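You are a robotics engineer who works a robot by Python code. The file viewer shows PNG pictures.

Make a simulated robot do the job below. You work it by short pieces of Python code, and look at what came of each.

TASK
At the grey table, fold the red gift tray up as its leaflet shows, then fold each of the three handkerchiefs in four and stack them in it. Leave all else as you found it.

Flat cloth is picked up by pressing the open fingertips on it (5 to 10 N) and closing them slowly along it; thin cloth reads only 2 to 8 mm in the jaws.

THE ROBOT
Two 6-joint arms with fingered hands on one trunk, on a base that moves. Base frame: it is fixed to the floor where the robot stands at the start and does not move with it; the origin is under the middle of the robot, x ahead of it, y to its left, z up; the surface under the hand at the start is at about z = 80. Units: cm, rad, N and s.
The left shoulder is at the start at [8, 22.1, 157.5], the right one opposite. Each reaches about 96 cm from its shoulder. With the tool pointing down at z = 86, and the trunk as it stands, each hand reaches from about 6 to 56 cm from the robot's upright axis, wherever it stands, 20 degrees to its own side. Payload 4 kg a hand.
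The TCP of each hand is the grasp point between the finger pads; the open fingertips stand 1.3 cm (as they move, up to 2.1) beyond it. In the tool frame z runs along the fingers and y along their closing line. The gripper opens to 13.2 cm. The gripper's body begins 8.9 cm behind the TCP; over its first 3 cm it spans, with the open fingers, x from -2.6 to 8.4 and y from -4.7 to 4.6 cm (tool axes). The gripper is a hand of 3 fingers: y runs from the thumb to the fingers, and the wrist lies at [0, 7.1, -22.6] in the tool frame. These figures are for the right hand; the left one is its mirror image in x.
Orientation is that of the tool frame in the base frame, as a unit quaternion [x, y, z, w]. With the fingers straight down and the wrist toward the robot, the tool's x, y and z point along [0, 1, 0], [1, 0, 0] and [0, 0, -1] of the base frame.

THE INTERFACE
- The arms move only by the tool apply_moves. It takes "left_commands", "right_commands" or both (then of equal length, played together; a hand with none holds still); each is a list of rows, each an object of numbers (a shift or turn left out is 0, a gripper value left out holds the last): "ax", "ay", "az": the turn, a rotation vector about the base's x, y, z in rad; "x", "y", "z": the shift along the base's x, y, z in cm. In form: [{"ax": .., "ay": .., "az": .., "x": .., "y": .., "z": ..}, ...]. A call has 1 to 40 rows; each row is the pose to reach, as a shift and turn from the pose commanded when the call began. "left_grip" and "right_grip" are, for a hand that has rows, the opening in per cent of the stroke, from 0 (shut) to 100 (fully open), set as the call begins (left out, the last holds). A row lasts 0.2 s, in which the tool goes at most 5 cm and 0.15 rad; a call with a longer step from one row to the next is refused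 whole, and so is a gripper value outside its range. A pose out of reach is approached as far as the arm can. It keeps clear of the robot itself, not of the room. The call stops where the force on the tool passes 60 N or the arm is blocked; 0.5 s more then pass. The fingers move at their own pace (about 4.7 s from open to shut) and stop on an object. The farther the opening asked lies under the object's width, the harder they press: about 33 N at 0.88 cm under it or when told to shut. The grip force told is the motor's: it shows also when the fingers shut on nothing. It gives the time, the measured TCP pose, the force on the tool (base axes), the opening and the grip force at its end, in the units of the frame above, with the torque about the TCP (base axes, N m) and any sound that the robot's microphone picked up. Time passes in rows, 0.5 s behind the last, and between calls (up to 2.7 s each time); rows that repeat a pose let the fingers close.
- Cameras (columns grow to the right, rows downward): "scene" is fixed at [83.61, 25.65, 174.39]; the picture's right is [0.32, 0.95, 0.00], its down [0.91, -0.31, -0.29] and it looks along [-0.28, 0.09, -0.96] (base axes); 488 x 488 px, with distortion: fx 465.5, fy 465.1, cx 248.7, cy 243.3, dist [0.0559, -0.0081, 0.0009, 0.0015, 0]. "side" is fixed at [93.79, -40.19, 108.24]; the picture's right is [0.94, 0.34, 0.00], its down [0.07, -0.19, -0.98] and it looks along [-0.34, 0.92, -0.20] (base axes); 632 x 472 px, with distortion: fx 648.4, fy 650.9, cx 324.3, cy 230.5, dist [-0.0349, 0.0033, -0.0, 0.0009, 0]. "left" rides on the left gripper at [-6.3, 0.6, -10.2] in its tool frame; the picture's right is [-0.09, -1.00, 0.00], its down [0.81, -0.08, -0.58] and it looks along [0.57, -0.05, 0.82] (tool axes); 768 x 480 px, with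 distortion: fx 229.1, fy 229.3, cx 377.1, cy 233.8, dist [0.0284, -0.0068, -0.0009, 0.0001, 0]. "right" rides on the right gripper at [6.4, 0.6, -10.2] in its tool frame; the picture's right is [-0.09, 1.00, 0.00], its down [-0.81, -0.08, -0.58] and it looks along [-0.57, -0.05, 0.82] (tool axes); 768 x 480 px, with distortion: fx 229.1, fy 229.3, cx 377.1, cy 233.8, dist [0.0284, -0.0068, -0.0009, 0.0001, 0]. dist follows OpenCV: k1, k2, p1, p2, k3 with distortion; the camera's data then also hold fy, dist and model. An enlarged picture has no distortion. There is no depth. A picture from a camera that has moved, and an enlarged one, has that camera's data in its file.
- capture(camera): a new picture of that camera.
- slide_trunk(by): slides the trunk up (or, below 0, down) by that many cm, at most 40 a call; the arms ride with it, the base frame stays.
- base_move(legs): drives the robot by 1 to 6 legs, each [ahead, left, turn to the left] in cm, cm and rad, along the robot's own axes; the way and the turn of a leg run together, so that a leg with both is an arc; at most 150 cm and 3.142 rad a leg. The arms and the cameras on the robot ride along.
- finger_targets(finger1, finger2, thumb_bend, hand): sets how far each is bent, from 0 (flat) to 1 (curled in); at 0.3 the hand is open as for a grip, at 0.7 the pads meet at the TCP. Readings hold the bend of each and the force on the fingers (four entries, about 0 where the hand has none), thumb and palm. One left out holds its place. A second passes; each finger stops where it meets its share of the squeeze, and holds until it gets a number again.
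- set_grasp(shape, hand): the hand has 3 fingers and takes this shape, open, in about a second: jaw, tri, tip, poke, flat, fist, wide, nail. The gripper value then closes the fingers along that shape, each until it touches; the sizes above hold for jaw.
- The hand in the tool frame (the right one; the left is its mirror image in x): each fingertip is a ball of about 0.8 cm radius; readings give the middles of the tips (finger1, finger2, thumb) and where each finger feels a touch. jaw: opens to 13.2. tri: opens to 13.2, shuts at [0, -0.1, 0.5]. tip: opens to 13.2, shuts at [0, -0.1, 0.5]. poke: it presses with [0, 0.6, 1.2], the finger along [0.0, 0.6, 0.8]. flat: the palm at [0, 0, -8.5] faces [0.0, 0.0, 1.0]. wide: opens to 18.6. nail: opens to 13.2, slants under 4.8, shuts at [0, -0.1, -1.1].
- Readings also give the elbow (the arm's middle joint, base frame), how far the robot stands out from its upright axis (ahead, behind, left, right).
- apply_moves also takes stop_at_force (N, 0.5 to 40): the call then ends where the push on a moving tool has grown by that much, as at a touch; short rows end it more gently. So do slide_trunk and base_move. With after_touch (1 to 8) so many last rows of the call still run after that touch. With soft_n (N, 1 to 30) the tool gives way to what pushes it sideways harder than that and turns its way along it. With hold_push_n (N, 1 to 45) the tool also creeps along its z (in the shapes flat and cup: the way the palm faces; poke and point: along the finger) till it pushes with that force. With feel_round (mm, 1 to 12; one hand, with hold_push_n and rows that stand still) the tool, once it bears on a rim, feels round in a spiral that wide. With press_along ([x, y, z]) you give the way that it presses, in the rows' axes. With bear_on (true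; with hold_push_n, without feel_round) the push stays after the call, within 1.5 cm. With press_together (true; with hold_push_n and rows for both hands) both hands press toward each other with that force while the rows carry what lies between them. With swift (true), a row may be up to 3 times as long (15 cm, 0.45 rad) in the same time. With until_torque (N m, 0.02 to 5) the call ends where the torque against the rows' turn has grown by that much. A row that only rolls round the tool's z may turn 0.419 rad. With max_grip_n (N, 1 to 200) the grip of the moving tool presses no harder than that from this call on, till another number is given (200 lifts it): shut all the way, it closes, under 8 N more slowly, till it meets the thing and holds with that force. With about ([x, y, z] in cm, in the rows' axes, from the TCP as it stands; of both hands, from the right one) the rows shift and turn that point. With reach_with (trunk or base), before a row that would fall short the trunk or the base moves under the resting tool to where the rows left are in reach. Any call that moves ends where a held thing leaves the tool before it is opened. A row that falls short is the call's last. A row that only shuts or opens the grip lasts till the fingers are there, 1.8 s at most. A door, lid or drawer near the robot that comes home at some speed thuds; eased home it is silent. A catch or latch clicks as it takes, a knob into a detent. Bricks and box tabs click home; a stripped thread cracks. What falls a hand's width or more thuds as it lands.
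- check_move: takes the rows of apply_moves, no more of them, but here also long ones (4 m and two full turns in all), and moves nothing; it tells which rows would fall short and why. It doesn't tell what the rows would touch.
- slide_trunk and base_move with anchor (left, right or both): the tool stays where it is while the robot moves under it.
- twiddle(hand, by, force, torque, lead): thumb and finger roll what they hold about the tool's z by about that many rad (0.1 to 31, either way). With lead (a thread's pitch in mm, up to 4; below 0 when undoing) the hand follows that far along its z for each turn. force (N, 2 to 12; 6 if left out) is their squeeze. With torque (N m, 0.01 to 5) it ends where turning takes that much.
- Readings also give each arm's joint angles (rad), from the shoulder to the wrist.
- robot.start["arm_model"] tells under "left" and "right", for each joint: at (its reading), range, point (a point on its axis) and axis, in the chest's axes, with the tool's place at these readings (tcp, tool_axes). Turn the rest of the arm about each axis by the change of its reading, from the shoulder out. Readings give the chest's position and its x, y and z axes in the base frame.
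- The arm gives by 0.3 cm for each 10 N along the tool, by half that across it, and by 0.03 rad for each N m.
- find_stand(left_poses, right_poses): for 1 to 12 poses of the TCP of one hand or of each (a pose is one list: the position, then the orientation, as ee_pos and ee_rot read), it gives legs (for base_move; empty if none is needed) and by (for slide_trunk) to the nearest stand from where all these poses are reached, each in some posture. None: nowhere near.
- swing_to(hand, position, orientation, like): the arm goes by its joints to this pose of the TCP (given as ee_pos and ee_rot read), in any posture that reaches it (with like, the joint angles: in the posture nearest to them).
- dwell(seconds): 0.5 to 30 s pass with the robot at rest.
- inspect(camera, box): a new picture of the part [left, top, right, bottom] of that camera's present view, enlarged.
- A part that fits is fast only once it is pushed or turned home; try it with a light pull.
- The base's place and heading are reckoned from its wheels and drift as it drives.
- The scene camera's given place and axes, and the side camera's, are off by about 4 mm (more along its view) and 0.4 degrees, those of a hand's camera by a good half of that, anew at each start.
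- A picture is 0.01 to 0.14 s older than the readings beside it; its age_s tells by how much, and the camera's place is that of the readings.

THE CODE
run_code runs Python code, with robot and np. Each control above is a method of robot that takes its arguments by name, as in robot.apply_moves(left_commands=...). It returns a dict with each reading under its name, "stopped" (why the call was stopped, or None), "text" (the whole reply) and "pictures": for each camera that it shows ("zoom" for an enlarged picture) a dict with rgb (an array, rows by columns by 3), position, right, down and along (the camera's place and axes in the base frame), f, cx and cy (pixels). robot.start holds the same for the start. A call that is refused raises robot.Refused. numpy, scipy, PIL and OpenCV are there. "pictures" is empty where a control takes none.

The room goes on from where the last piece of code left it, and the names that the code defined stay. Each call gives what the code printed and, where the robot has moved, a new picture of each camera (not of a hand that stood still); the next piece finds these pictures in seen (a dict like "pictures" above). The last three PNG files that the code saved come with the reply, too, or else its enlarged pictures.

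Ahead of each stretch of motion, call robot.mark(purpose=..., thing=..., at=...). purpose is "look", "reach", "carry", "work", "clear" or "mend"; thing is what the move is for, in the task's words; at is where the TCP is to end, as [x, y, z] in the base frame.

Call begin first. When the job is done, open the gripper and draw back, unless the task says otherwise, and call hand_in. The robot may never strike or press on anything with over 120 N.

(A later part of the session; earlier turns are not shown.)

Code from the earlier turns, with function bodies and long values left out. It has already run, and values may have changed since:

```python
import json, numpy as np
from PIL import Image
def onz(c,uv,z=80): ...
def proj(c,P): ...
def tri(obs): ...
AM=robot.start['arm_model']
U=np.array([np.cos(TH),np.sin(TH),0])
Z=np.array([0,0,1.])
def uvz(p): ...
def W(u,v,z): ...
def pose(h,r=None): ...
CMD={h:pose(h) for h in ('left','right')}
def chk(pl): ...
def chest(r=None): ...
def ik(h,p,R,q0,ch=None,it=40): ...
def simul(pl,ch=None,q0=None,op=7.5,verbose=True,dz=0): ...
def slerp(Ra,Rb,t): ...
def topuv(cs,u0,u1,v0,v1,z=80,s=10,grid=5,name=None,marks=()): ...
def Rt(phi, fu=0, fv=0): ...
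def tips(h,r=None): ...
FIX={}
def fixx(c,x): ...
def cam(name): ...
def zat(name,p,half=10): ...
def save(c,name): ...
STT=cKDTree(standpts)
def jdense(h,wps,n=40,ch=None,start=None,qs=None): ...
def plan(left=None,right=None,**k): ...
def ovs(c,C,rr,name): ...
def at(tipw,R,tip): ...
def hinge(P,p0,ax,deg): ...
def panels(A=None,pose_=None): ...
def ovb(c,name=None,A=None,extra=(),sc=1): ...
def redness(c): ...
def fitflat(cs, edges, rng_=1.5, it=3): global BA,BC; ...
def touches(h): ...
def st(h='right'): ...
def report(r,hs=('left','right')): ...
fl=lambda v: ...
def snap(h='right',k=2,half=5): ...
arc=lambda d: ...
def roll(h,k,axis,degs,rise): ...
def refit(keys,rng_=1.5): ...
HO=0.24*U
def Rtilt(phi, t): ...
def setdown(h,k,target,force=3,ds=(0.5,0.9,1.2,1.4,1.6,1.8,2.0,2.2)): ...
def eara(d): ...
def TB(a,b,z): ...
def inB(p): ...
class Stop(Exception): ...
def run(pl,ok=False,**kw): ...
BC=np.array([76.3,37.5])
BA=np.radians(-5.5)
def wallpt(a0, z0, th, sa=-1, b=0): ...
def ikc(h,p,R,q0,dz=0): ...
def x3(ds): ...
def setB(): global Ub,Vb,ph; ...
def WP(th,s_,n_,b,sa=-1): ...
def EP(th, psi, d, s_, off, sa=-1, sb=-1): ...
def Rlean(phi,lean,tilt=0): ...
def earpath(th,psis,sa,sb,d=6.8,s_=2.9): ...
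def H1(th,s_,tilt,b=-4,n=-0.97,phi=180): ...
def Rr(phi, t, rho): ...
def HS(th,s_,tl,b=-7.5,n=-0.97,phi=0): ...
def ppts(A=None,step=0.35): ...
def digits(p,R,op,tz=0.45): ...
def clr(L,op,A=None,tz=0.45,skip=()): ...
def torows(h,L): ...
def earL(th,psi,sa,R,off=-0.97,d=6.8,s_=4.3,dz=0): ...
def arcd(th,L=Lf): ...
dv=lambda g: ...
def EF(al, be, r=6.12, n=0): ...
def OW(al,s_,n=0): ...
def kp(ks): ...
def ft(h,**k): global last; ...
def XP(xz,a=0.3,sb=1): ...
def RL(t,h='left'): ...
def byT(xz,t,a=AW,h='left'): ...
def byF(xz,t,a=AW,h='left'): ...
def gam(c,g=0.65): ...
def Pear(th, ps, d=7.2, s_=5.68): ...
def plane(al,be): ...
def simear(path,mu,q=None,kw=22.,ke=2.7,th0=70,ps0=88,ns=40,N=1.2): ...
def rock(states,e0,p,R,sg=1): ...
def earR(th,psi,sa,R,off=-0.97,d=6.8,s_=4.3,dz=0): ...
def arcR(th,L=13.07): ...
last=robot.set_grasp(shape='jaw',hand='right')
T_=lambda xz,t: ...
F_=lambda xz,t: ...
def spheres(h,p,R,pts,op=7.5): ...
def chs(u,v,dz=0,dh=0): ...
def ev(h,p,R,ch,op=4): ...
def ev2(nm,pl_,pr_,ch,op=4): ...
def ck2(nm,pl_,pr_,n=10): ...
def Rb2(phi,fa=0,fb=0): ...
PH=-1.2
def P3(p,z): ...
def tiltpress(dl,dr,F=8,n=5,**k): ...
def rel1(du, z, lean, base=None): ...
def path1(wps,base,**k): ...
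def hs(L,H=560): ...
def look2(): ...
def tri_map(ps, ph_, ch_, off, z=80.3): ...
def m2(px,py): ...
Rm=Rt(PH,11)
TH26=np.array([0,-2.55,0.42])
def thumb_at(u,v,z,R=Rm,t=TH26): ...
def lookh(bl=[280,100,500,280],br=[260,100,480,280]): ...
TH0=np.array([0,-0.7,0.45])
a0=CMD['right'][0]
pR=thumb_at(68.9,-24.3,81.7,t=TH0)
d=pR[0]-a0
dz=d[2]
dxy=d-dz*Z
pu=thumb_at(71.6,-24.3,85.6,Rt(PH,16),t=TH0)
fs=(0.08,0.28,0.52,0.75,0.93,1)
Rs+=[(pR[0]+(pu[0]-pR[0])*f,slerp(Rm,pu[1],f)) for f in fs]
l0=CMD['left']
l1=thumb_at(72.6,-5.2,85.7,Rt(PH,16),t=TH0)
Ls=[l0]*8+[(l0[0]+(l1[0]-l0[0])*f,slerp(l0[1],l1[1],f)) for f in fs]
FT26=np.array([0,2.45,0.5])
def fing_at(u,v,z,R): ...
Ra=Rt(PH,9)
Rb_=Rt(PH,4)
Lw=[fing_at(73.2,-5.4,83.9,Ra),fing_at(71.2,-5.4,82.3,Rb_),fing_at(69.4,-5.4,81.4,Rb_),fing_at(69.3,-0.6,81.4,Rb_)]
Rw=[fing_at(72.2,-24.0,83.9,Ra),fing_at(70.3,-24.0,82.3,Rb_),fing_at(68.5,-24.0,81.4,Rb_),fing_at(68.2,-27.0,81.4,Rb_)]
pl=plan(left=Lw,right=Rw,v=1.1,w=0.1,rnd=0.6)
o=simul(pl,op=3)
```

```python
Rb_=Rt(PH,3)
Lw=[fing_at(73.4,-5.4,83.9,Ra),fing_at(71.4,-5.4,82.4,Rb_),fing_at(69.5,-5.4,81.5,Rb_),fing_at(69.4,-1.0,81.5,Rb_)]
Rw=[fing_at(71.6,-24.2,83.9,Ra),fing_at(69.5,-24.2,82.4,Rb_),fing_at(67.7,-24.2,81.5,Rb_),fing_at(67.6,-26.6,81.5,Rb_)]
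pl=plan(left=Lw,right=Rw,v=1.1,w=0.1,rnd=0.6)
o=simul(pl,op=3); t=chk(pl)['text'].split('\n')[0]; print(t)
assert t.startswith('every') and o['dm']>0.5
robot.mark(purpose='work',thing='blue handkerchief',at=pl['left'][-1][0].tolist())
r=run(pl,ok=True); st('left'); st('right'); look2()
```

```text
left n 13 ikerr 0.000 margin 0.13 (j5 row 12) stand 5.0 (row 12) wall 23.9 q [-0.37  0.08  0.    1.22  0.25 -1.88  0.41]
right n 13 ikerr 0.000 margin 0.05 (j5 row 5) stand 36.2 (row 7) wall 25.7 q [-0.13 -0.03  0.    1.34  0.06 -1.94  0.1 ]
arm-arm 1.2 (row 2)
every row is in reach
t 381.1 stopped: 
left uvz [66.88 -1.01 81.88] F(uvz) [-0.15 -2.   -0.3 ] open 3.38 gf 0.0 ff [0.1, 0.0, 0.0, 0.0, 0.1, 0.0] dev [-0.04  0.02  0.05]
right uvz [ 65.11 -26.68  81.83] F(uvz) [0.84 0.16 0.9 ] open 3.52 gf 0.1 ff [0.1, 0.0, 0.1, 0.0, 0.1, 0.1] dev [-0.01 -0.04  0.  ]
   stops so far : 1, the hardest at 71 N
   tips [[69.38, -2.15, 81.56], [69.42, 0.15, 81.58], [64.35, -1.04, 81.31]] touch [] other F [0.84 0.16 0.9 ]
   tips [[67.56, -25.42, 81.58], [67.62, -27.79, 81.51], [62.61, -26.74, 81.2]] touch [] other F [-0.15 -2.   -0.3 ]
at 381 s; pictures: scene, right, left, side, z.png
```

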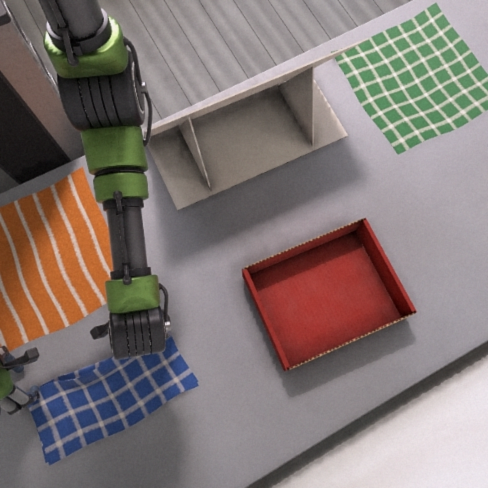

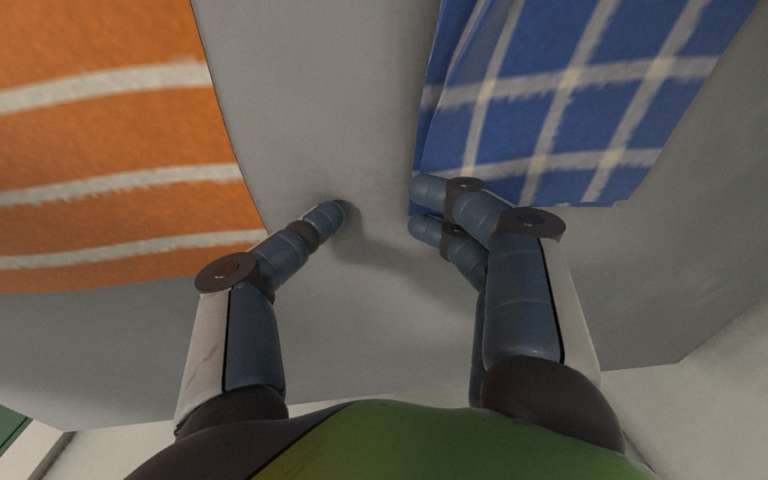

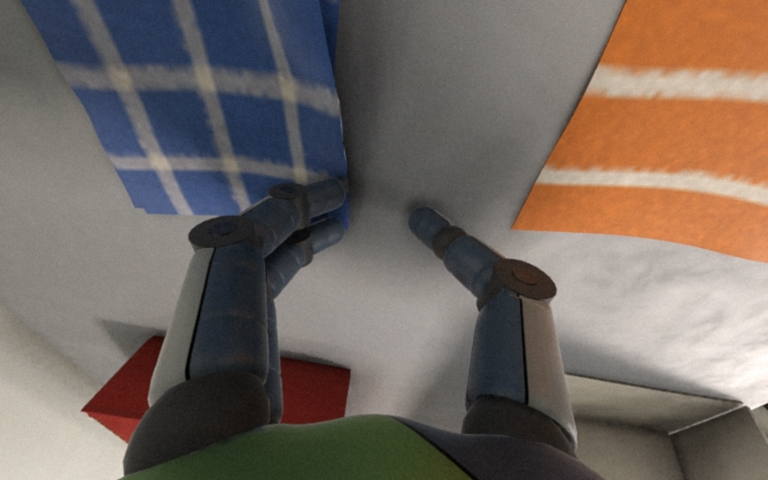

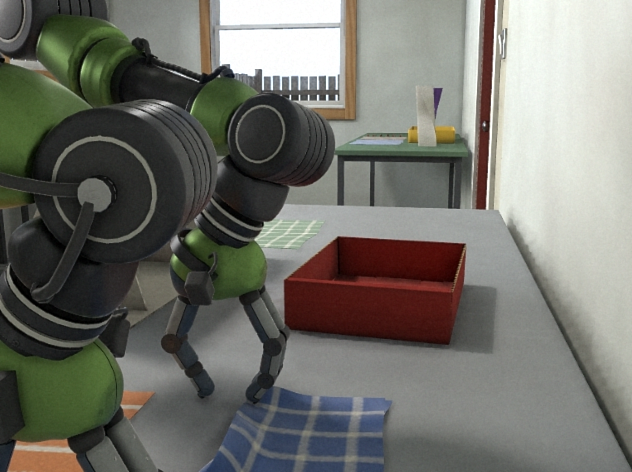

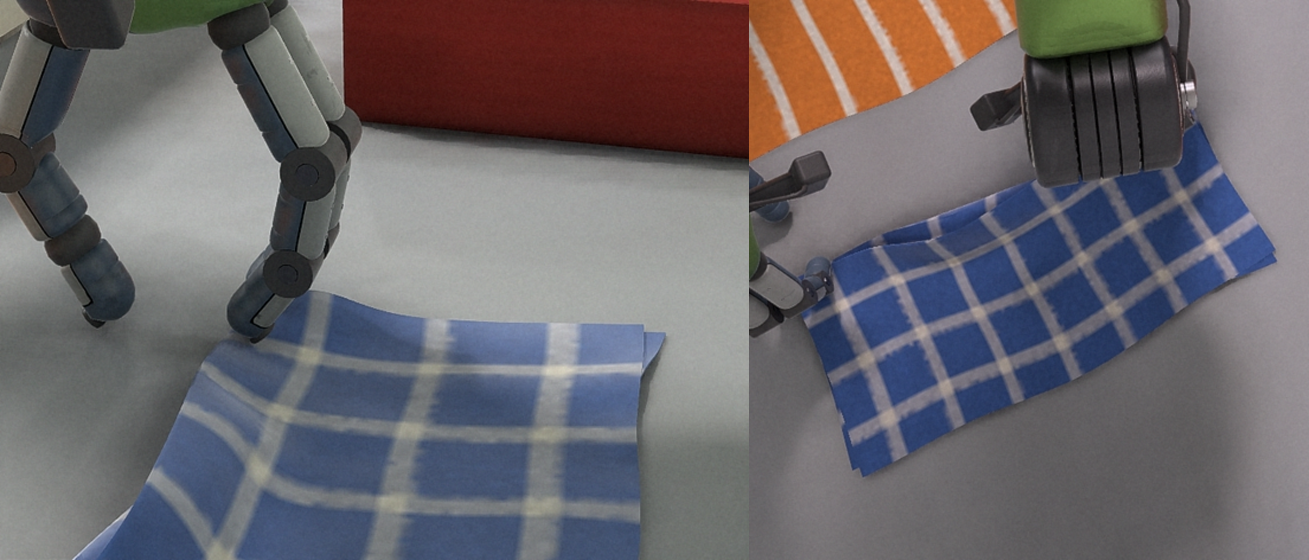

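```python
print(BC,BA)
print(AM['left']['range'],AM['right']['range'])
def evq(h,p,R,ch,op=2):
    sg=1 if h=='left' else -1; yaw=np.degrees(np.arctan2(R[:,1]@ch[1][:,1],R[:,1]@ch[1][:,0]))
    q,e,mg,pts=ik(h,p,R,[0,0.3,0,1.0,0.5*np.sin(np.radians(yaw*sg)),-1.6,np.radians(yaw*sg)],ch); C,rr=spheres(h,p,R,pts,op)
    return dict(q=q,e=e,mg=mg.min(),j=mg.argmin(),cl=(STT.query(C)[0]-rr).min(),C=C,r=rr)
def pair(L,Rr,ch,op=2):
    a=evq('left',*L,ch,op); b=evq('right',*Rr,ch,op)
    aa=(np.linalg.norm(a['C'][:,None]-b['C'][None],axis=2)-a['r'][:,None]-b['r'][None]).min()
    return a,b,aa
def two(b,z,lean,sp=9.6,fl_=-6,fr=12,a0=0):
    return (TB(a0+sp/2,b,z),Rb2(90,fl_,lean)),(TB(a0-sp/2,b,z),Rb2(-90,fr,lean))
res=[]
for sg in (1,-1):
  for ln in (10,20):
    best_=[]
    for vs in (-8.2,0,6,12,18,24):
      for dz in (3,0,-4,-8):
        ch=chs(28,vs,dz); sc=[]
        for b,z,l in ((-sg*9,97,ln*0.5),(-sg*3,90,ln),(sg*3,83.6,ln)):
            a_,b_,aa=pair(*two(b,z,-sg*l),ch)
            sc.append((max(a_['e'],b_['e']),min(a_['q'][3],b_['q'][3]),min(a_['mg'],b_['mg']),min(a_['cl'],b_['cl']),aa))
        sc=np.array(sc); 
        if sc[:,0].max()<0.005: best_.append((min((sc[:,1].min()-0.45)*10,sc[:,2].min()*20,sc[:,3].min()-1.5),vs,dz,sc.min(0).round(2).tolist()))
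    best_.sort(reverse=True); print('dir',sg,'lean',ln); [print('  ',x) for x in best_[:4]]
```

```text
[79.04 32.49] -0.10051895675289756
[[-1.8675, 1.8675], [-1.15192, 2.16421], [0.0, 0.0], [0.03491, 2.56563], [-2.86234, 2.86234], [-2.00713, 2.00713], [-3.00197, 3.00197]] [[-1.8675, 1.8675], [-1.15192, 2.16421], [0.0, 0.0], [0.03491, 2.56563], [-2.86234, 2.86234], [-2.00713, 2.00713], [-3.00197, 3.00197]]
dir 1 lean 10
   (np.float64(3.296288727173617), 18, -4, [0.0, 0.78, 0.3, 5.31, -0.33])
   (np.float64(2.594145036138726), 12, -8, [0.0, 0.83, 0.13, 4.09, -0.92])
   (np.float64(1.262440846171307), 24, -4, [0.0, 0.8, 0.39, 2.76, -0.33])
   (np.float64(1.2388127726650717), 18, -8, [0.0, 1.0, 0.22, 2.74, -0.33])
dir 1 lean 20
   (np.float64(1.4671970912097017), 24, -4, [0.0, 0.6, 0.4, 3.2, -0.33])
   (np.float64(1.3495791738161644), 18, -8, [0.0, 0.84, 0.23, 2.85, -0.61])
   (np.float64(0.663353386195446), 18, -4, [0.0, 0.52, 0.3, 5.78, -0.33])
   (np.float64(0.3599627576832404), 12, -8, [0.0, 0.49, 0.14, 4.08, -2.59])
dir -1 lean 10
   (np.float64(2.953198774217558), 12, 0, [0.0, 0.78, 0.15, 9.15, -1.65])
   (np.float64(2.862884681584607), 18, 0, [0.0, 0.74, 0.2, 6.55, -0.33])
   (np.float64(2.012040407879687), 18, -4, [0.0, 0.97, 0.1, 4.99, -1.01])
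   (np.float64(1.6877037195675189), 24, 0, [0.0, 0.62, 0.26, 3.84, -0.33])
dir -1 lean 20
   (np.float64(3.3789766828183554), 12, 0, [0.0, 0.79, 0.17, 9.13, -1.06])
   (np.float64(2.5926202366904145), 18, 0, [0.0, 0.71, 0.21, 6.65, -0.33])
   (np.float64(2.481651250309342), 6, 0, [0.0, 0.7, 0.14, 11.26, -2.62])
   (np.float64(2.267390463870269), 18, -4, [0.0, 0.95, 0.11, 5.2, -0.68])
at 381 s; pictures: none, as the robot has not moved
```

```python
def show(nm,h,p,R,ch=None,op=2):
    a=evq(h,p,R,ch or chest(),op); print('  %s e%.3f j4 %.2f mg %.2f(j%d) cl %.1f'%(nm,a['e'],a['q'][3],a['mg'],a['j'],a['cl'])); return a
print('HO',uvz(HO))
show('pinch','left',W(73.3,-13.6,81.4),Rt(88))
for z in (90,97,102):
    for fu in (0,10): show('lift z%d fu%d'%(z,fu),'left',W(73.3,-13.6,z),Rt(88,fu))
for b,z,l in ((-10,102.5,0),(0,102.5,10),(9.7,102.5,10),(9.7,102.5,20),(9.7,97,15),(9.7,97,25),(5,93,25),(0,88,25),(-4,83.8,25),(-4,83.8,15),(-5,81.5,0)):
    show('tray b%g z%g l%g'%(b,z,l),'left',TB(-1.5,b,z),Rb2(90,0,l))
```

```text
HO [0.24 0.   0.  ]
  pinch e0.000 j4 1.05 mg 1.01(j5) cl 8.0
  lift z90 fu0 e0.000 j4 1.41 mg 0.78(j5) cl 6.7
  lift z90 fu10 e0.000 j4 1.51 mg 0.93(j5) cl 5.8
  lift z97 fu0 e0.000 j4 1.63 mg 0.61(j5) cl 6.5
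  lift z97 fu10 e0.000 j4 1.72 mg 0.75(j5) cl 6.2
  lift z102 fu0 e0.000 j4 1.75 mg 0.49(j5) cl 6.7
  lift z102 fu10 e0.000 j4 1.85 mg 0.63(j5) cl 6.2
  tray b-10 z102.5 l0 e0.000 j4 1.71 mg -0.08(j5) cl 6.9
  tray b0 z102.5 l10 e0.000 j4 1.63 mg -0.09(j5) cl 8.0
  tray b9.7 z102.5 l10 e0.000 j4 1.39 mg -0.09(j5) cl 11.1
  tray b9.7 z102.5 l20 e0.000 j4 1.50 mg -0.01(j5) cl 9.6
  tray b9.7 z97 l15 e0.000 j4 1.31 mg 0.09(j5) cl 10.1
  tray b9.7 z97 l25 e0.000 j4 1.41 mg 0.18(j5) cl 8.6
  tray b5 z93 l25 e0.000 j4 1.39 mg 0.29(j5) cl 7.5
  tray b0 z88 l25 e0.000 j4 1.31 mg 0.44(j5) cl 6.5
  tray b-4 z83.8 l25 e0.000 j4 1.21 mg 0.57(j5) cl 5.8
  tray b-4 z83.8 l15 e0.000 j4 1.15 mg 0.48(j5) cl 6.8
  tray b-5 z81.5 l0 e0.000 j4 0.85 mg 0.43(j5) cl 9.5
at 381 s; pictures: none, as the robot has not moved
```

```python
l0=uvz(CMD['left'][0]); r0=uvz(CMD['right'][0])
Lw=[(W(l0[0]+0.2,l0[1],84.2),Rt(PH,8)),(W(70,-5,87.5),Rt(35,8)),(W(73.6,-12.6,87.0),Rt(80,2)),(W(73.6,-13.5,85.6),Rt(88,0))]
Rw=[(W(r0[0]+0.2,r0[1],84.2),Rt(PH,9)),(W(66.5,-30,88),Rt(-8,16)),(W(68,-33,91),Rt(-12,22)),(W(68.5,-34,92),Rt(-14,23))]
pl=plan(left=Lw,right=Rw,v=2.6,w=0.13)
o=simul(pl,op=3); t=chk(pl)['text'].split('\n')[0]; print(t)
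assert t.startswith('every') and o['dm']>1
robot.mark(purpose='reach',thing='blue handkerchief',at=pl['left'][-1][0].tolist())
r=run(pl,left_grip=27,right_grip=26); look2()
topuv(cam('left'),62,88,-32,5,z=80.3,s=34,grid=2,name='t2.png',marks=[uvz(t)[:2] for t in tips('left')]);
```

```text
left n 15 ikerr 0.000 margin 0.12 (j5 row 0) stand 4.3 (row 1) wall 20.4 q [-0.49  0.15  0.    1.23  0.66 -1.12  1.86]
right n 15 ikerr 0.000 margin 0.07 (j5 row 0) stand 38.1 (row 0) wall 28.6 q [ 0.15 -0.21  0.    1.84  0.09 -1.92  0.03]
arm-arm 7.8 (row 0)
every row is in reach
t 384.7 stopped: 
left uvz [ 73.64 -13.49  85.67] F(uvz) [ 1.05 -0.39  0.8 ] open 3.53 gf 0.0 ff [0.0, 0.0, 0.0, 0.1, 0.0, 0.0] dev [0.04 0.01 0.07]
right uvz [ 68.47 -34.09  92.03] F(uvz) [ 0.65 -0.32  1.3 ] open 3.52 gf 0.0 ff [0.0, 0.0, 0.0, 0.0, 0.0, 0.0] dev [-0.03 -0.09  0.03]
   stops so far : 1, the hardest at 71 N
at 385 s; pictures: scene, right, left, side, z.png, t2.png
```

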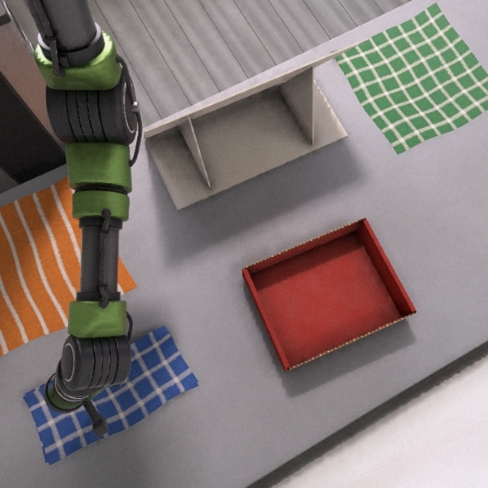

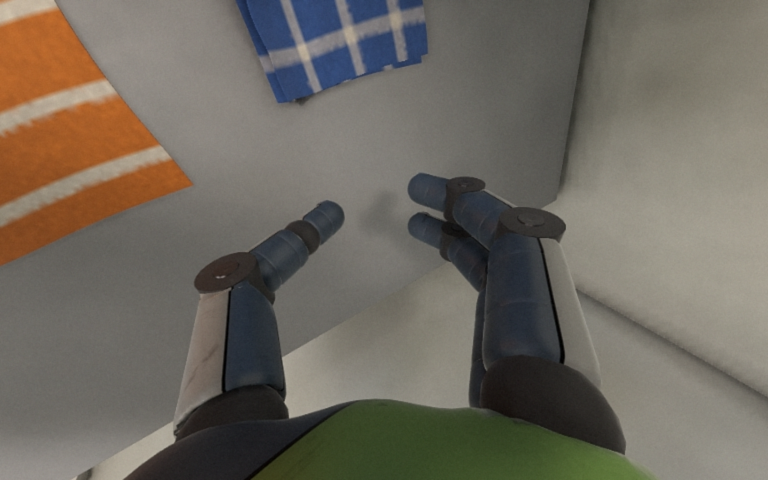

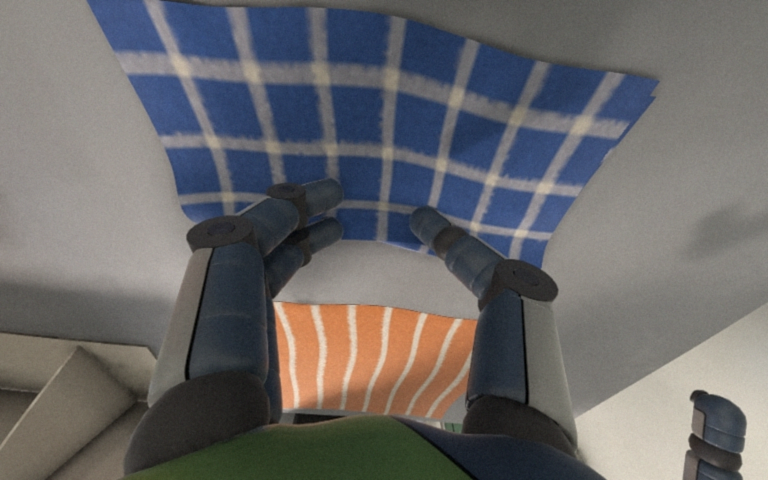

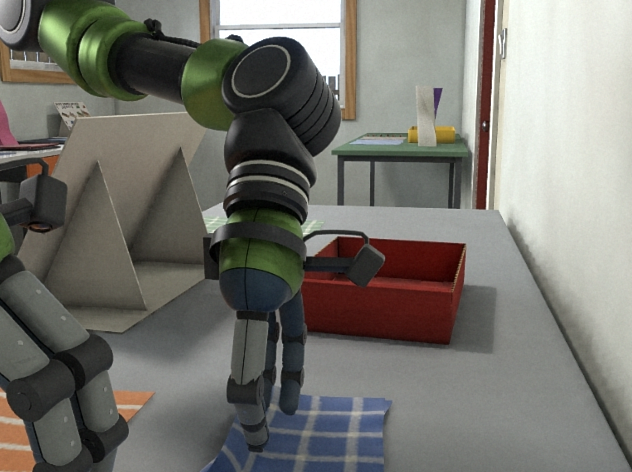

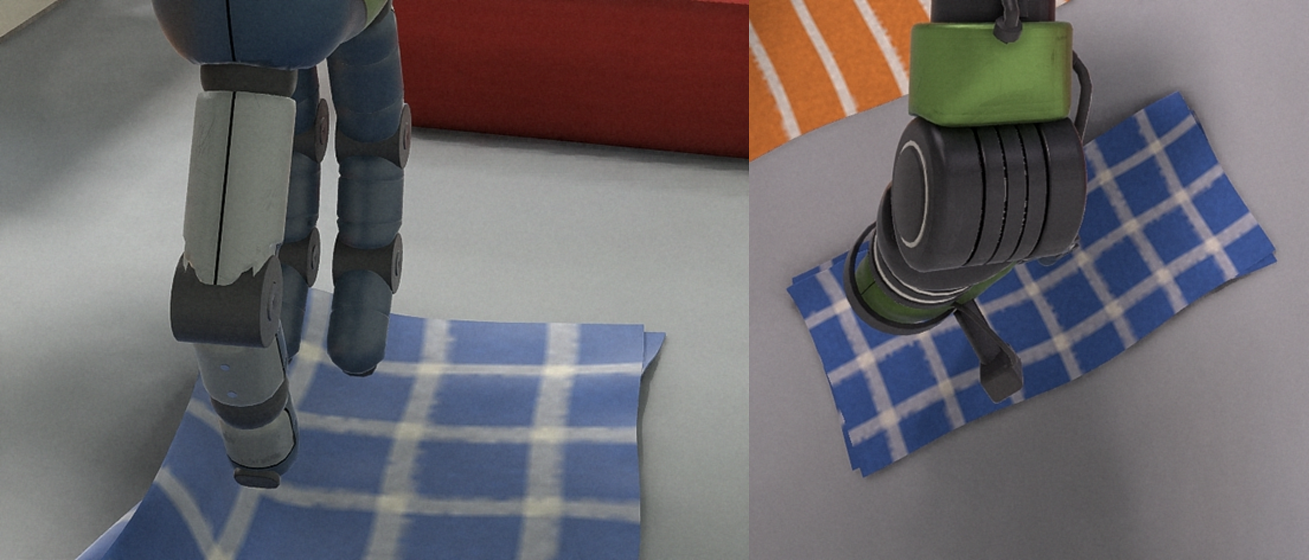

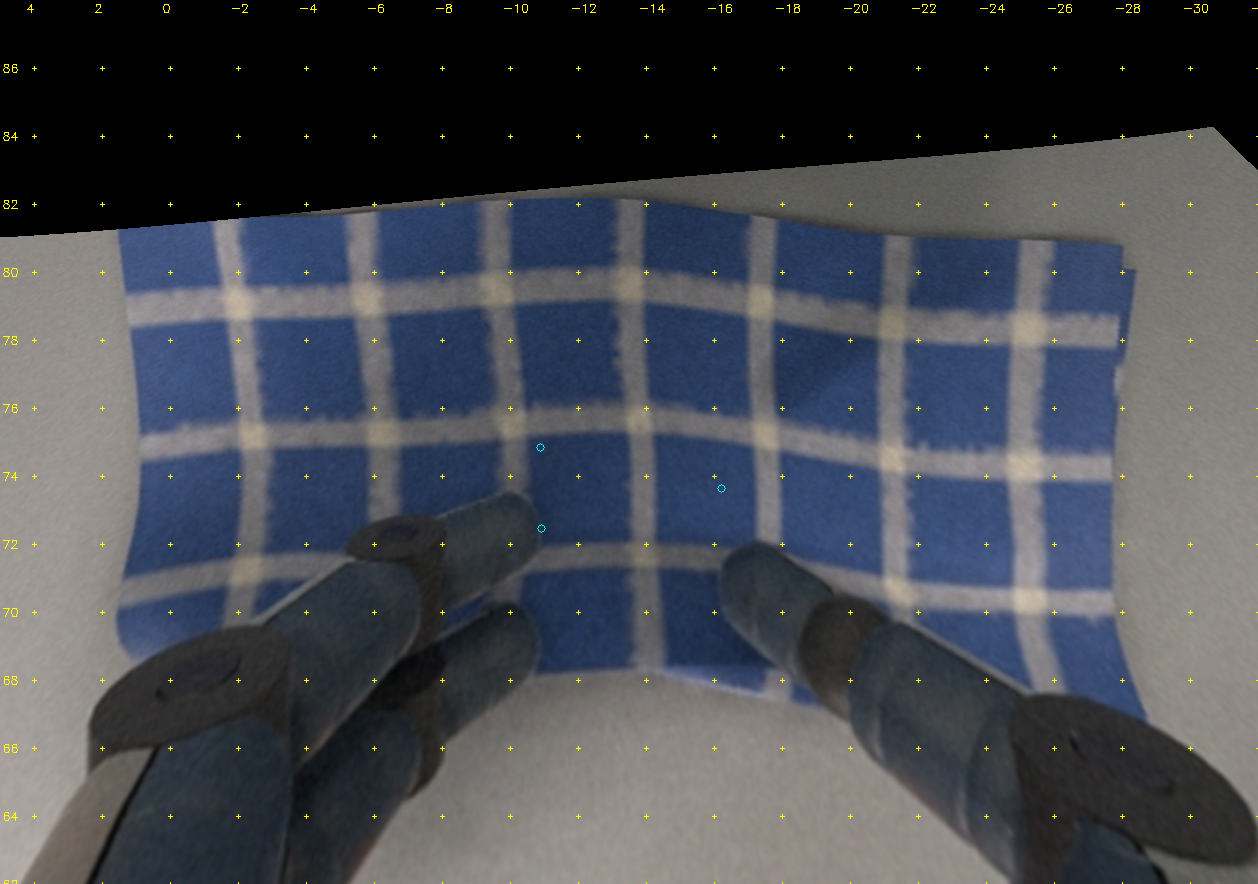

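```python
R2=Rt(88.5,0,-0.9); P2=np.array([73.1,-13.4])
robot.mark(purpose='reach',thing='blue handkerchief',at=P3(P2,81.4).tolist())
pl=plan(left=[(P3(P2,83),R2),(P3(P2,81.75),R2)],v=1.3)
r=run(pl,quiet=True)
r=run({'left':[(P3(P2,81.6),R2)]+[(P3(P2,81.5),R2)]*4},hold_push_n=8,max_grip_n=15)
st('left'); print(last['left_moment'])
```

```text
t 387.5 stopped: 
left uvz [ 73.22 -13.44  81.5 ] F(uvz) [-0.03  0.41  7.5 ] open 3.61 gf 0.1 ff [0.0, 0.0, 0.0, 0.0, 0.1, 0.0] dev [0. 0. 0.]
   stops so far : 1, the hardest at 71 N
   tips [[74.4, -10.84, 80.97], [72.01, -10.88, 81.05], [73.27, -16.01, 81.12]] touch [] other F [ 0.14 -0.33  1.  ]
[-0.02, 0.23, -0.01]
at 388 s; pictures: scene, left, side
```

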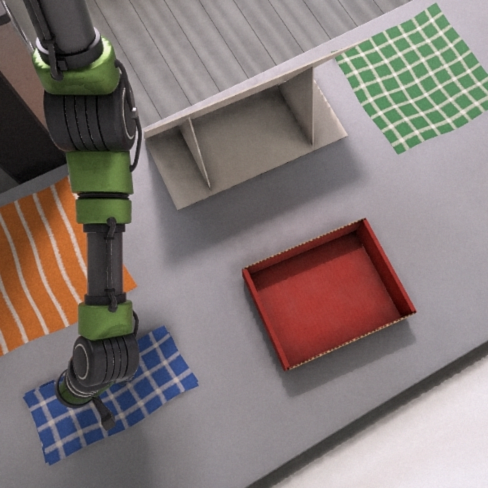

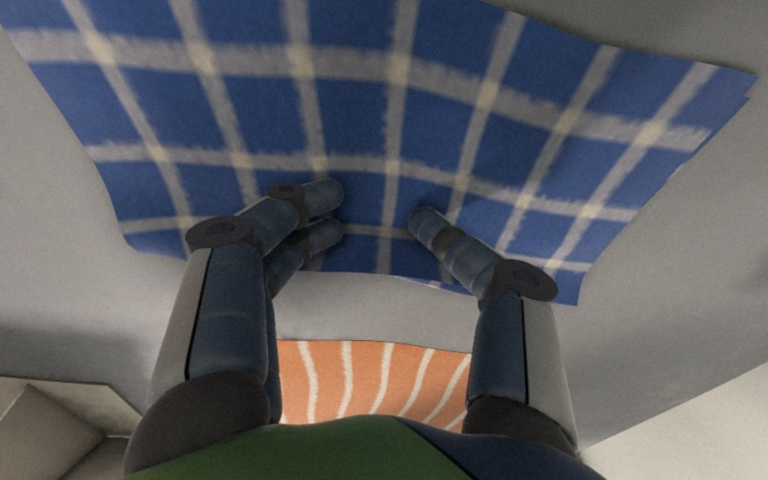

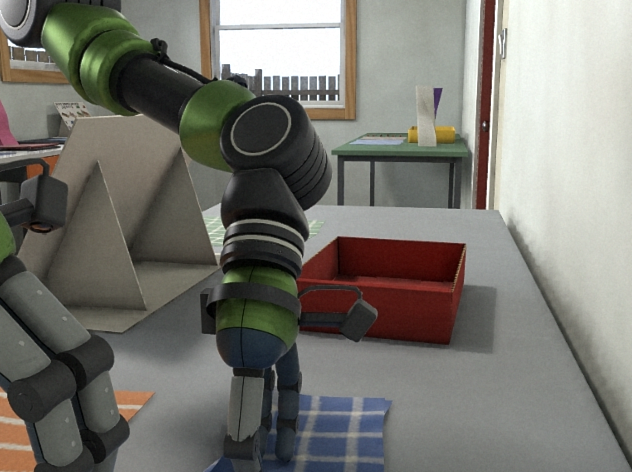

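```python
r=tiltpress(-0.7,None,F=8,n=3); st('left'); print(last['left_moment'],last['left_contact_force'])
```

```text
t 388.4 stopped: 
left uvz [ 73.22 -13.45  81.52] F(uvz) [-0.36  0.27  9.4 ] open 3.54 gf 0.1 ff [0.0, 0.0, 0.0, 0.0, 0.0, 0.1] dev [0. 0. 0.]
   stops so far : 1, the hardest at 71 N
   tips [[74.4, -10.85, 81.0], [72.01, -10.89, 81.08], [73.27, -16.01, 81.13]] touch [] other F [ 0.59 -0.11  1.2 ]
[-0.15, 0.21, -0.03] [-0.4, 0.2, 9.4]
at 388 s; pictures: scene, side
```

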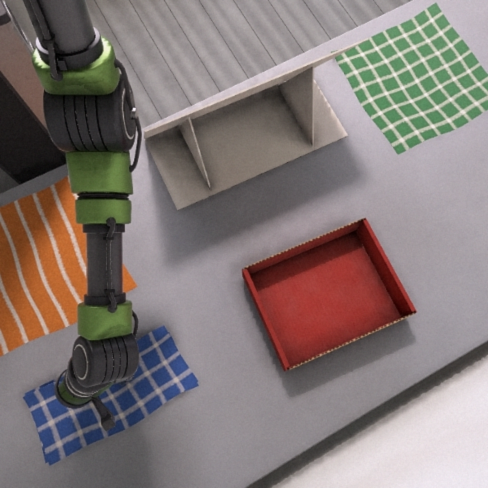

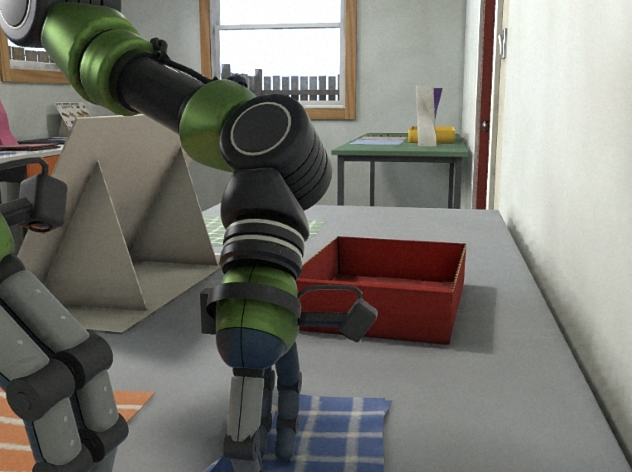

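```python
r=tiltpress(1.0,None,F=8,n=2); print(last['left_moment'],last['left_contact_force'])
robot.mark(purpose='work',thing='blue handkerchief',at=P3(P2,81.5).tolist())
r=tiltpress(0,None,F=8,n=9,left_grip=0,ok=True); st('left'); print(last['left_moment'],last['left_contact_force'])
look2(); topuv(cam('left'),62,88,-32,5,z=80.3,s=34,grid=2,name='t2.png',marks=[uvz(t)[:2] for t in tips('left')]);
```

```text
t 389.1 stopped: 
left uvz [ 73.2  -13.42  81.52] F(uvz) [1.03 1.24 8.5 ] open 3.51 gf 0.2 ff [0.0, 0.1, 0.0, 0.1, 0.1, 0.1] dev [0. 0. 0.]
   stops so far : 1, the hardest at 71 N
[0.01, 0.21, -0.01] [0.8, 1.4, 8.5]
t 393.3 stopped: 
left uvz [ 73.23 -13.44  81.51] F(uvz) [ 1.85 -0.43  8.  ] open 0.0 gf 14.7 ff [0.0, 0.0, 0.0, 0.0, 0.0, 0.0] dev [0. 0. 0.]
   stops so far : 1, the hardest at 71 N
   tips [[74.4, -13.41, 81.09], [72.0, -13.13, 81.01], [73.22, -14.49, 81.07]] touch [] other F [0.51 0.01 1.5 ]
[0.12, 0.21, 0.01] [1.9, -0.1, 8.0]
at 393 s; pictures: scene, left, side, z.png, t2.png
```

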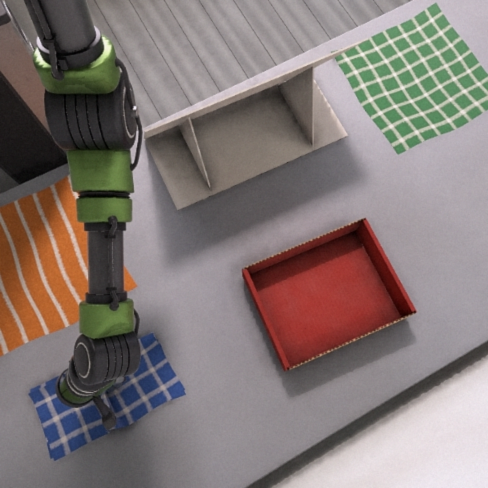

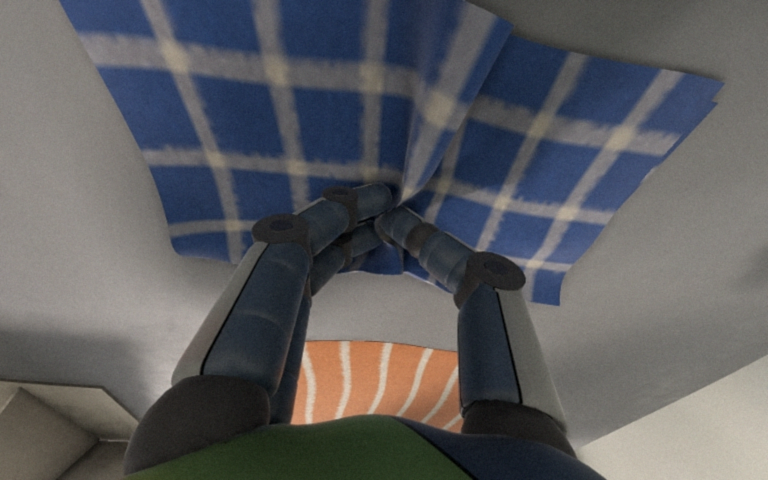

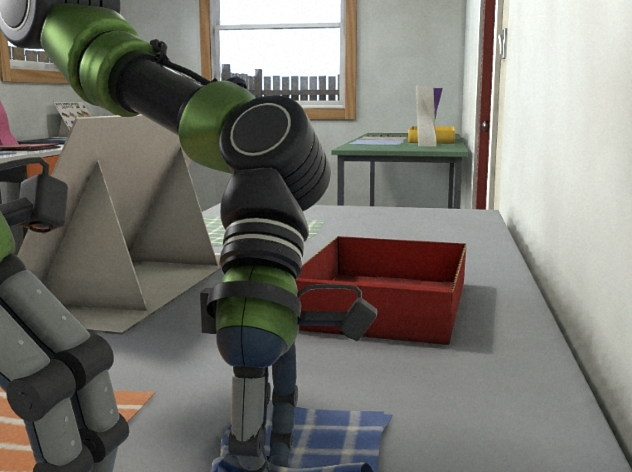

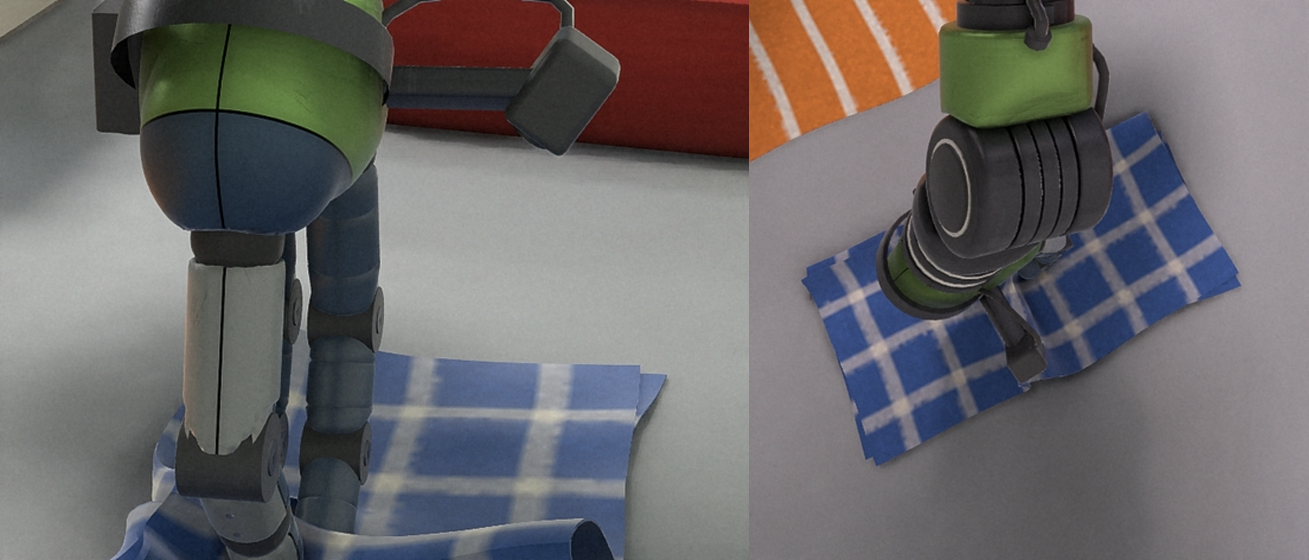

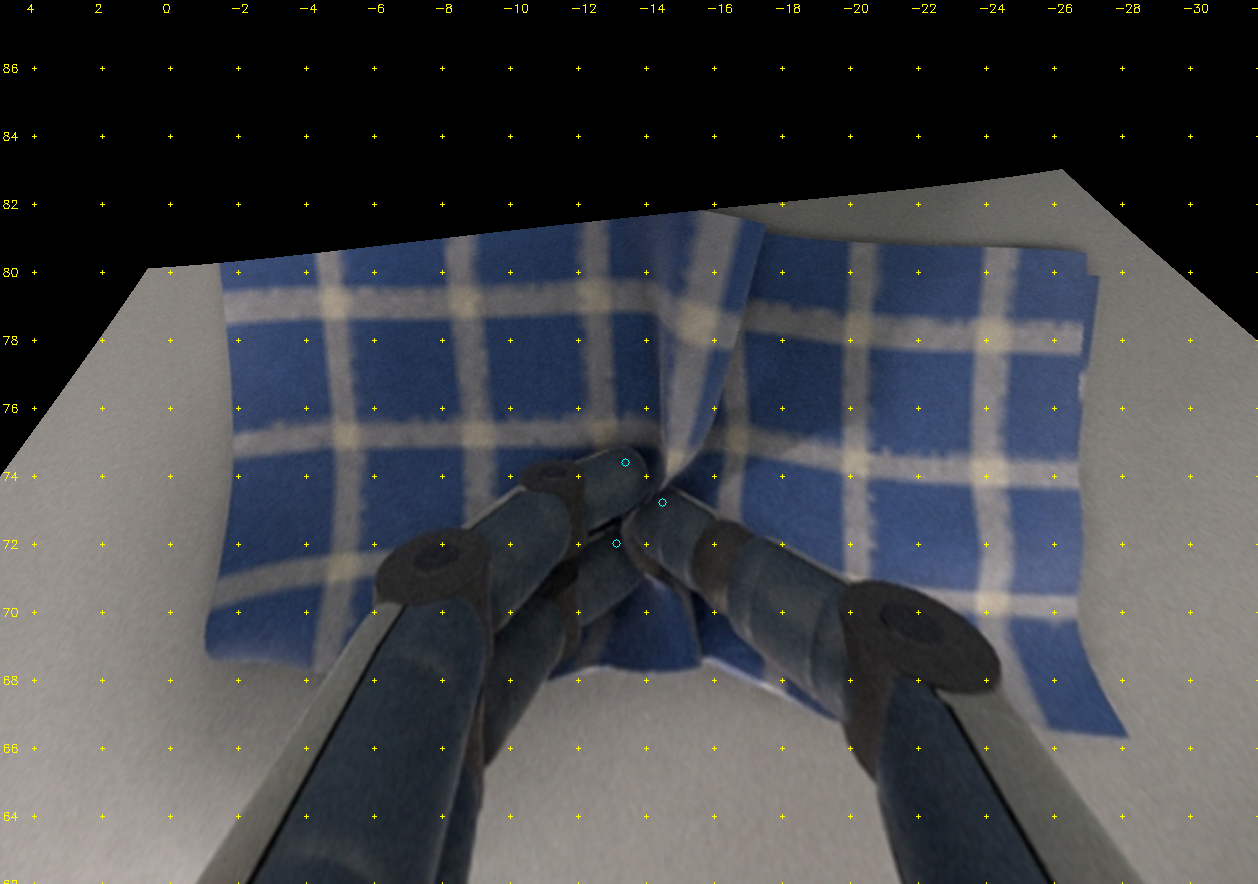

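```python
p=uvz(CMD['left'][0])
pl=plan(left=[(W(p[0],p[1],86),R2),(W(p[0]+0.5,p[1],95),Rt(88.5,4)),(W(p[0]+1.5,p[1]+2.5,99),Rt(88,6))],v=1.8,w=0.1)
o=simul(pl,op=1)
robot.mark(purpose='carry',thing='blue handkerchief',at=pl['left'][-1][0].tolist())
r=run(pl,ok=True); CMD['left']=pose('left')
sd=robot.inspect(camera='side',box=[150,230,420,472])['pictures']['zoom']; rr_=robot.capture(camera='right')['pictures']['right']
Image.fromarray(hs([sd['rgb'],rr_['rgb']],520)).save('z.png')
```

```text
left n 12 ikerr 0.000 margin 0.60 (j5 row 11) stand 6.2 (row 11) wall 20.4 q [-0.45  0.06  0.    1.74  0.57 -1.4   2.02]
arm-arm 8.8 (row 6)
t 396.2 stopped: 
left uvz [ 74.55 -10.87  98.68] F(uvz) [ 1.54 -0.48 -0.2 ] open 0.0 gf 14.9 ff [0.0, 0.1, 0.0, 0.0, 0.1, 0.0] dev [-0.18  0.07 -0.32]
   stops so far : 1, the hardest at 71 N
at 397 s; pictures: scene, left, side, z.png
```

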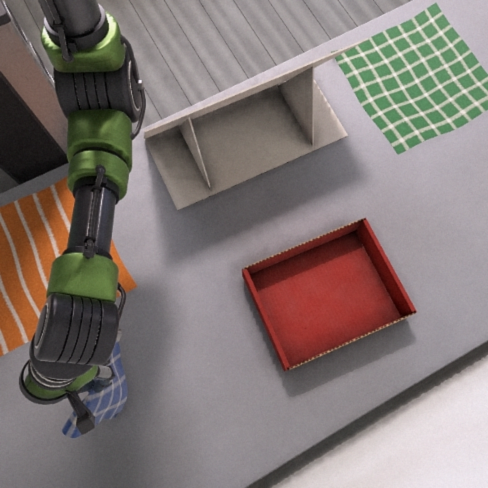

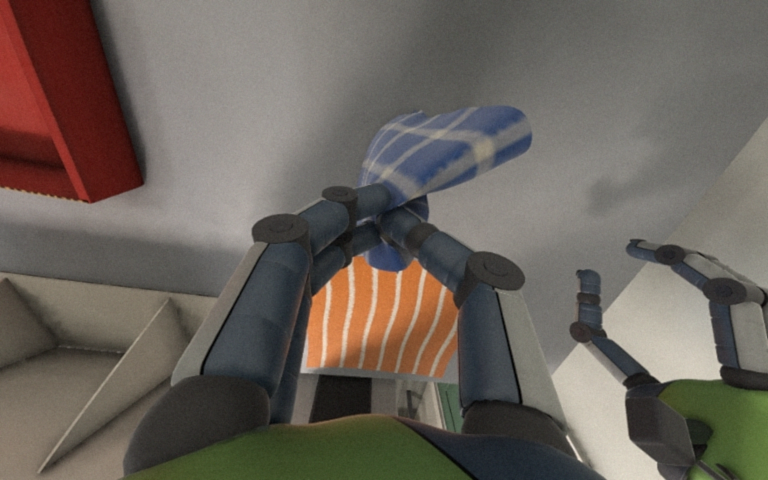

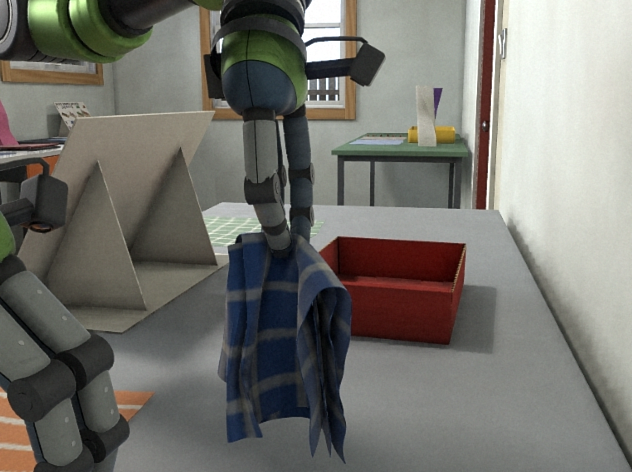

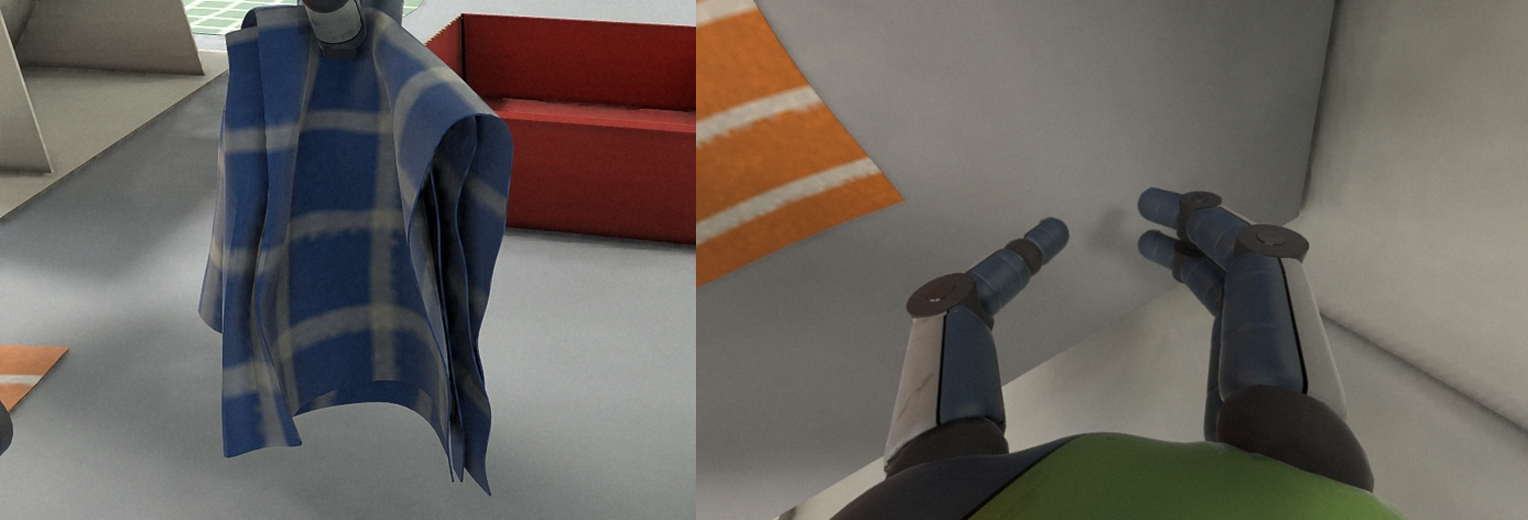

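```python
cl=cam('left'); sd=cam('side'); cs=cam('scene')
# refit side camera offset using left fingertips
for t in tips('left'): print('tip side px',proj(sd,t[None]).round(0), 'scene',proj(cs,t[None]).round(0))
zl=robot.inspect(camera='left',box=[330,80,560,290])['pictures']['zoom']
zs=fixx(robot.inspect(camera='scene',box=[40,320,160,450])['pictures']['zoom'],FIX['scene'])
Image.fromarray(hs([zl['rgb'],zs['rgb']],600)).save('z.png')
for nm,a_,b_ in [('crest far end',(529,130),(337,287)),('crest near end',(385,268),(238,238))]:
    p,e=tri([(cl,a_),(sd,b_)]); print(nm,uvz(p),e)
p,e=tri([(cl,(529,130)),(cs,(66,432))]); print(uvz(p),e)
print(uvz(cl['position']),uvz(sd['position']))
```

```text
tip side px [[293. 243.]] scene [[ 92. 390.]]
tip side px [[262. 247.]] scene [[ 88. 376.]]
tip side px [[273. 246.]] scene [[ 82. 387.]]
crest far end [ 79.71 -17.57  97.22] [0.3425193483538715, 0.3425193483538726]
crest near end [ 71.75 -11.51  98.82] [0.09103739390277718, 0.09103739390280152]
[ 79.49 -15.81 100.31] [0.010813704736064921, 0.010813704736056954]
[ 79.89 -10.41 109.46] [ 85.95 -56.04 108.68]
at 398 s; pictures: z.png
```

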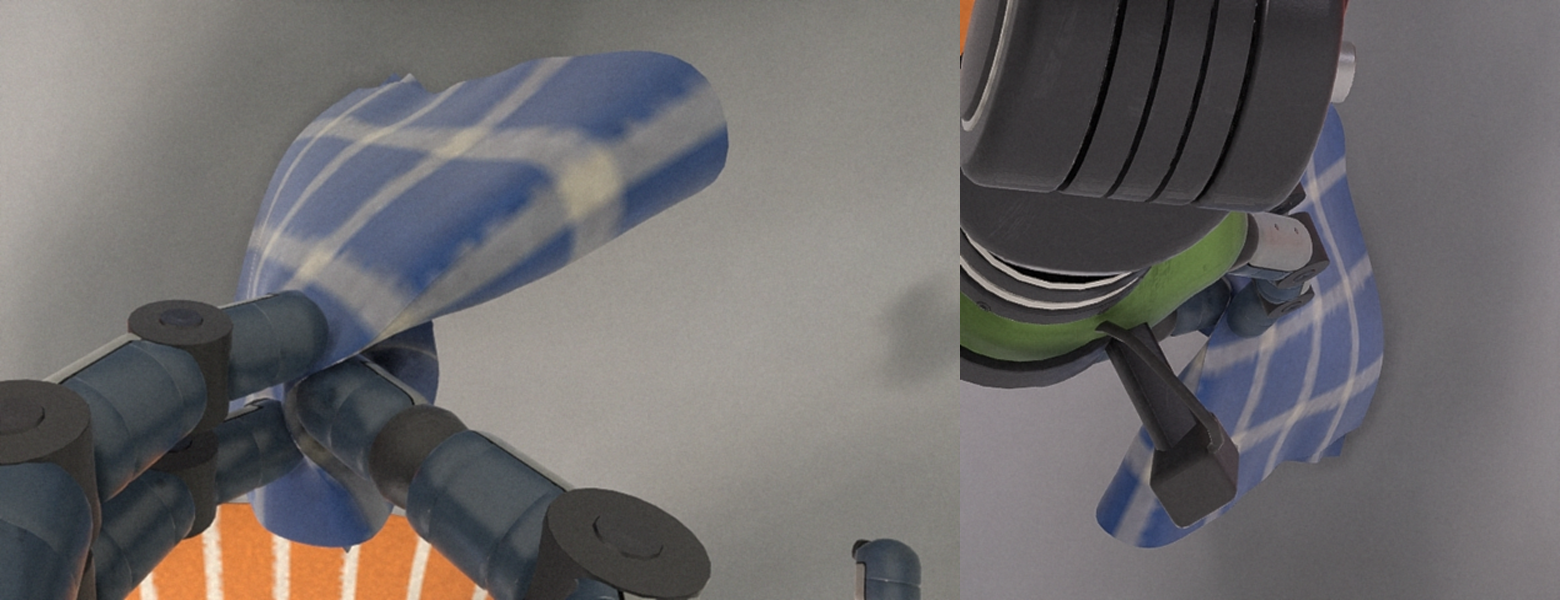

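```python
print('far corner',uvz(tri([(cl,(421,112)),(sd,(343,460))])[0]), 'belly',uvz(onz(cs,[(128,388)],86)[0]),uvz(onz(cs,[(128,388)],90)[0]))
HO=W(-0.25,-0.75,0)
Lw=[(W(76,2,102.3),Rt(87,11,3)),(TB(-1.8,-8,103),Rb2(90,14,8)),(TB(-1.8,6,102.5),Rb2(90,12,14)),(TB(-1.8,9,99.5),Rb2(90,7,18)),(TB(-1.8,9.2,96.6),Rb2(90,4,20))]
pl=plan(left=Lw,v=3.2,w=0.1)
o=simul(pl,op=1); print(chk(pl)['text'].split('\n')[0])
print(clr(pl['left'],1.0))
```

```text
far corner [ 79.72 -14.5   83.48] belly [76.77 -8.51 86.  ] [77.22 -7.68 90.  ]
left n 20 ikerr 0.000 margin 0.01 (j5 row 15) stand 6.2 (row 0) wall 17.2 q [ 0.6   0.25  0.    1.45  0.32 -1.85  0.95]
arm-arm 12.7 (row 0)
every row is in reach
sR27.5 sR25.9 sR24.1 oR22.5 oR21.0 oR19.1 oR17.4 oR16.0 oR15.1 oR14.8 iR14.9 iR15.2 iR16.0 wN16.7 wN16.6 wN16.5 iL15.3 iL13.0 iL10.7 iL9.4
at 398 s; pictures: scene, side
```

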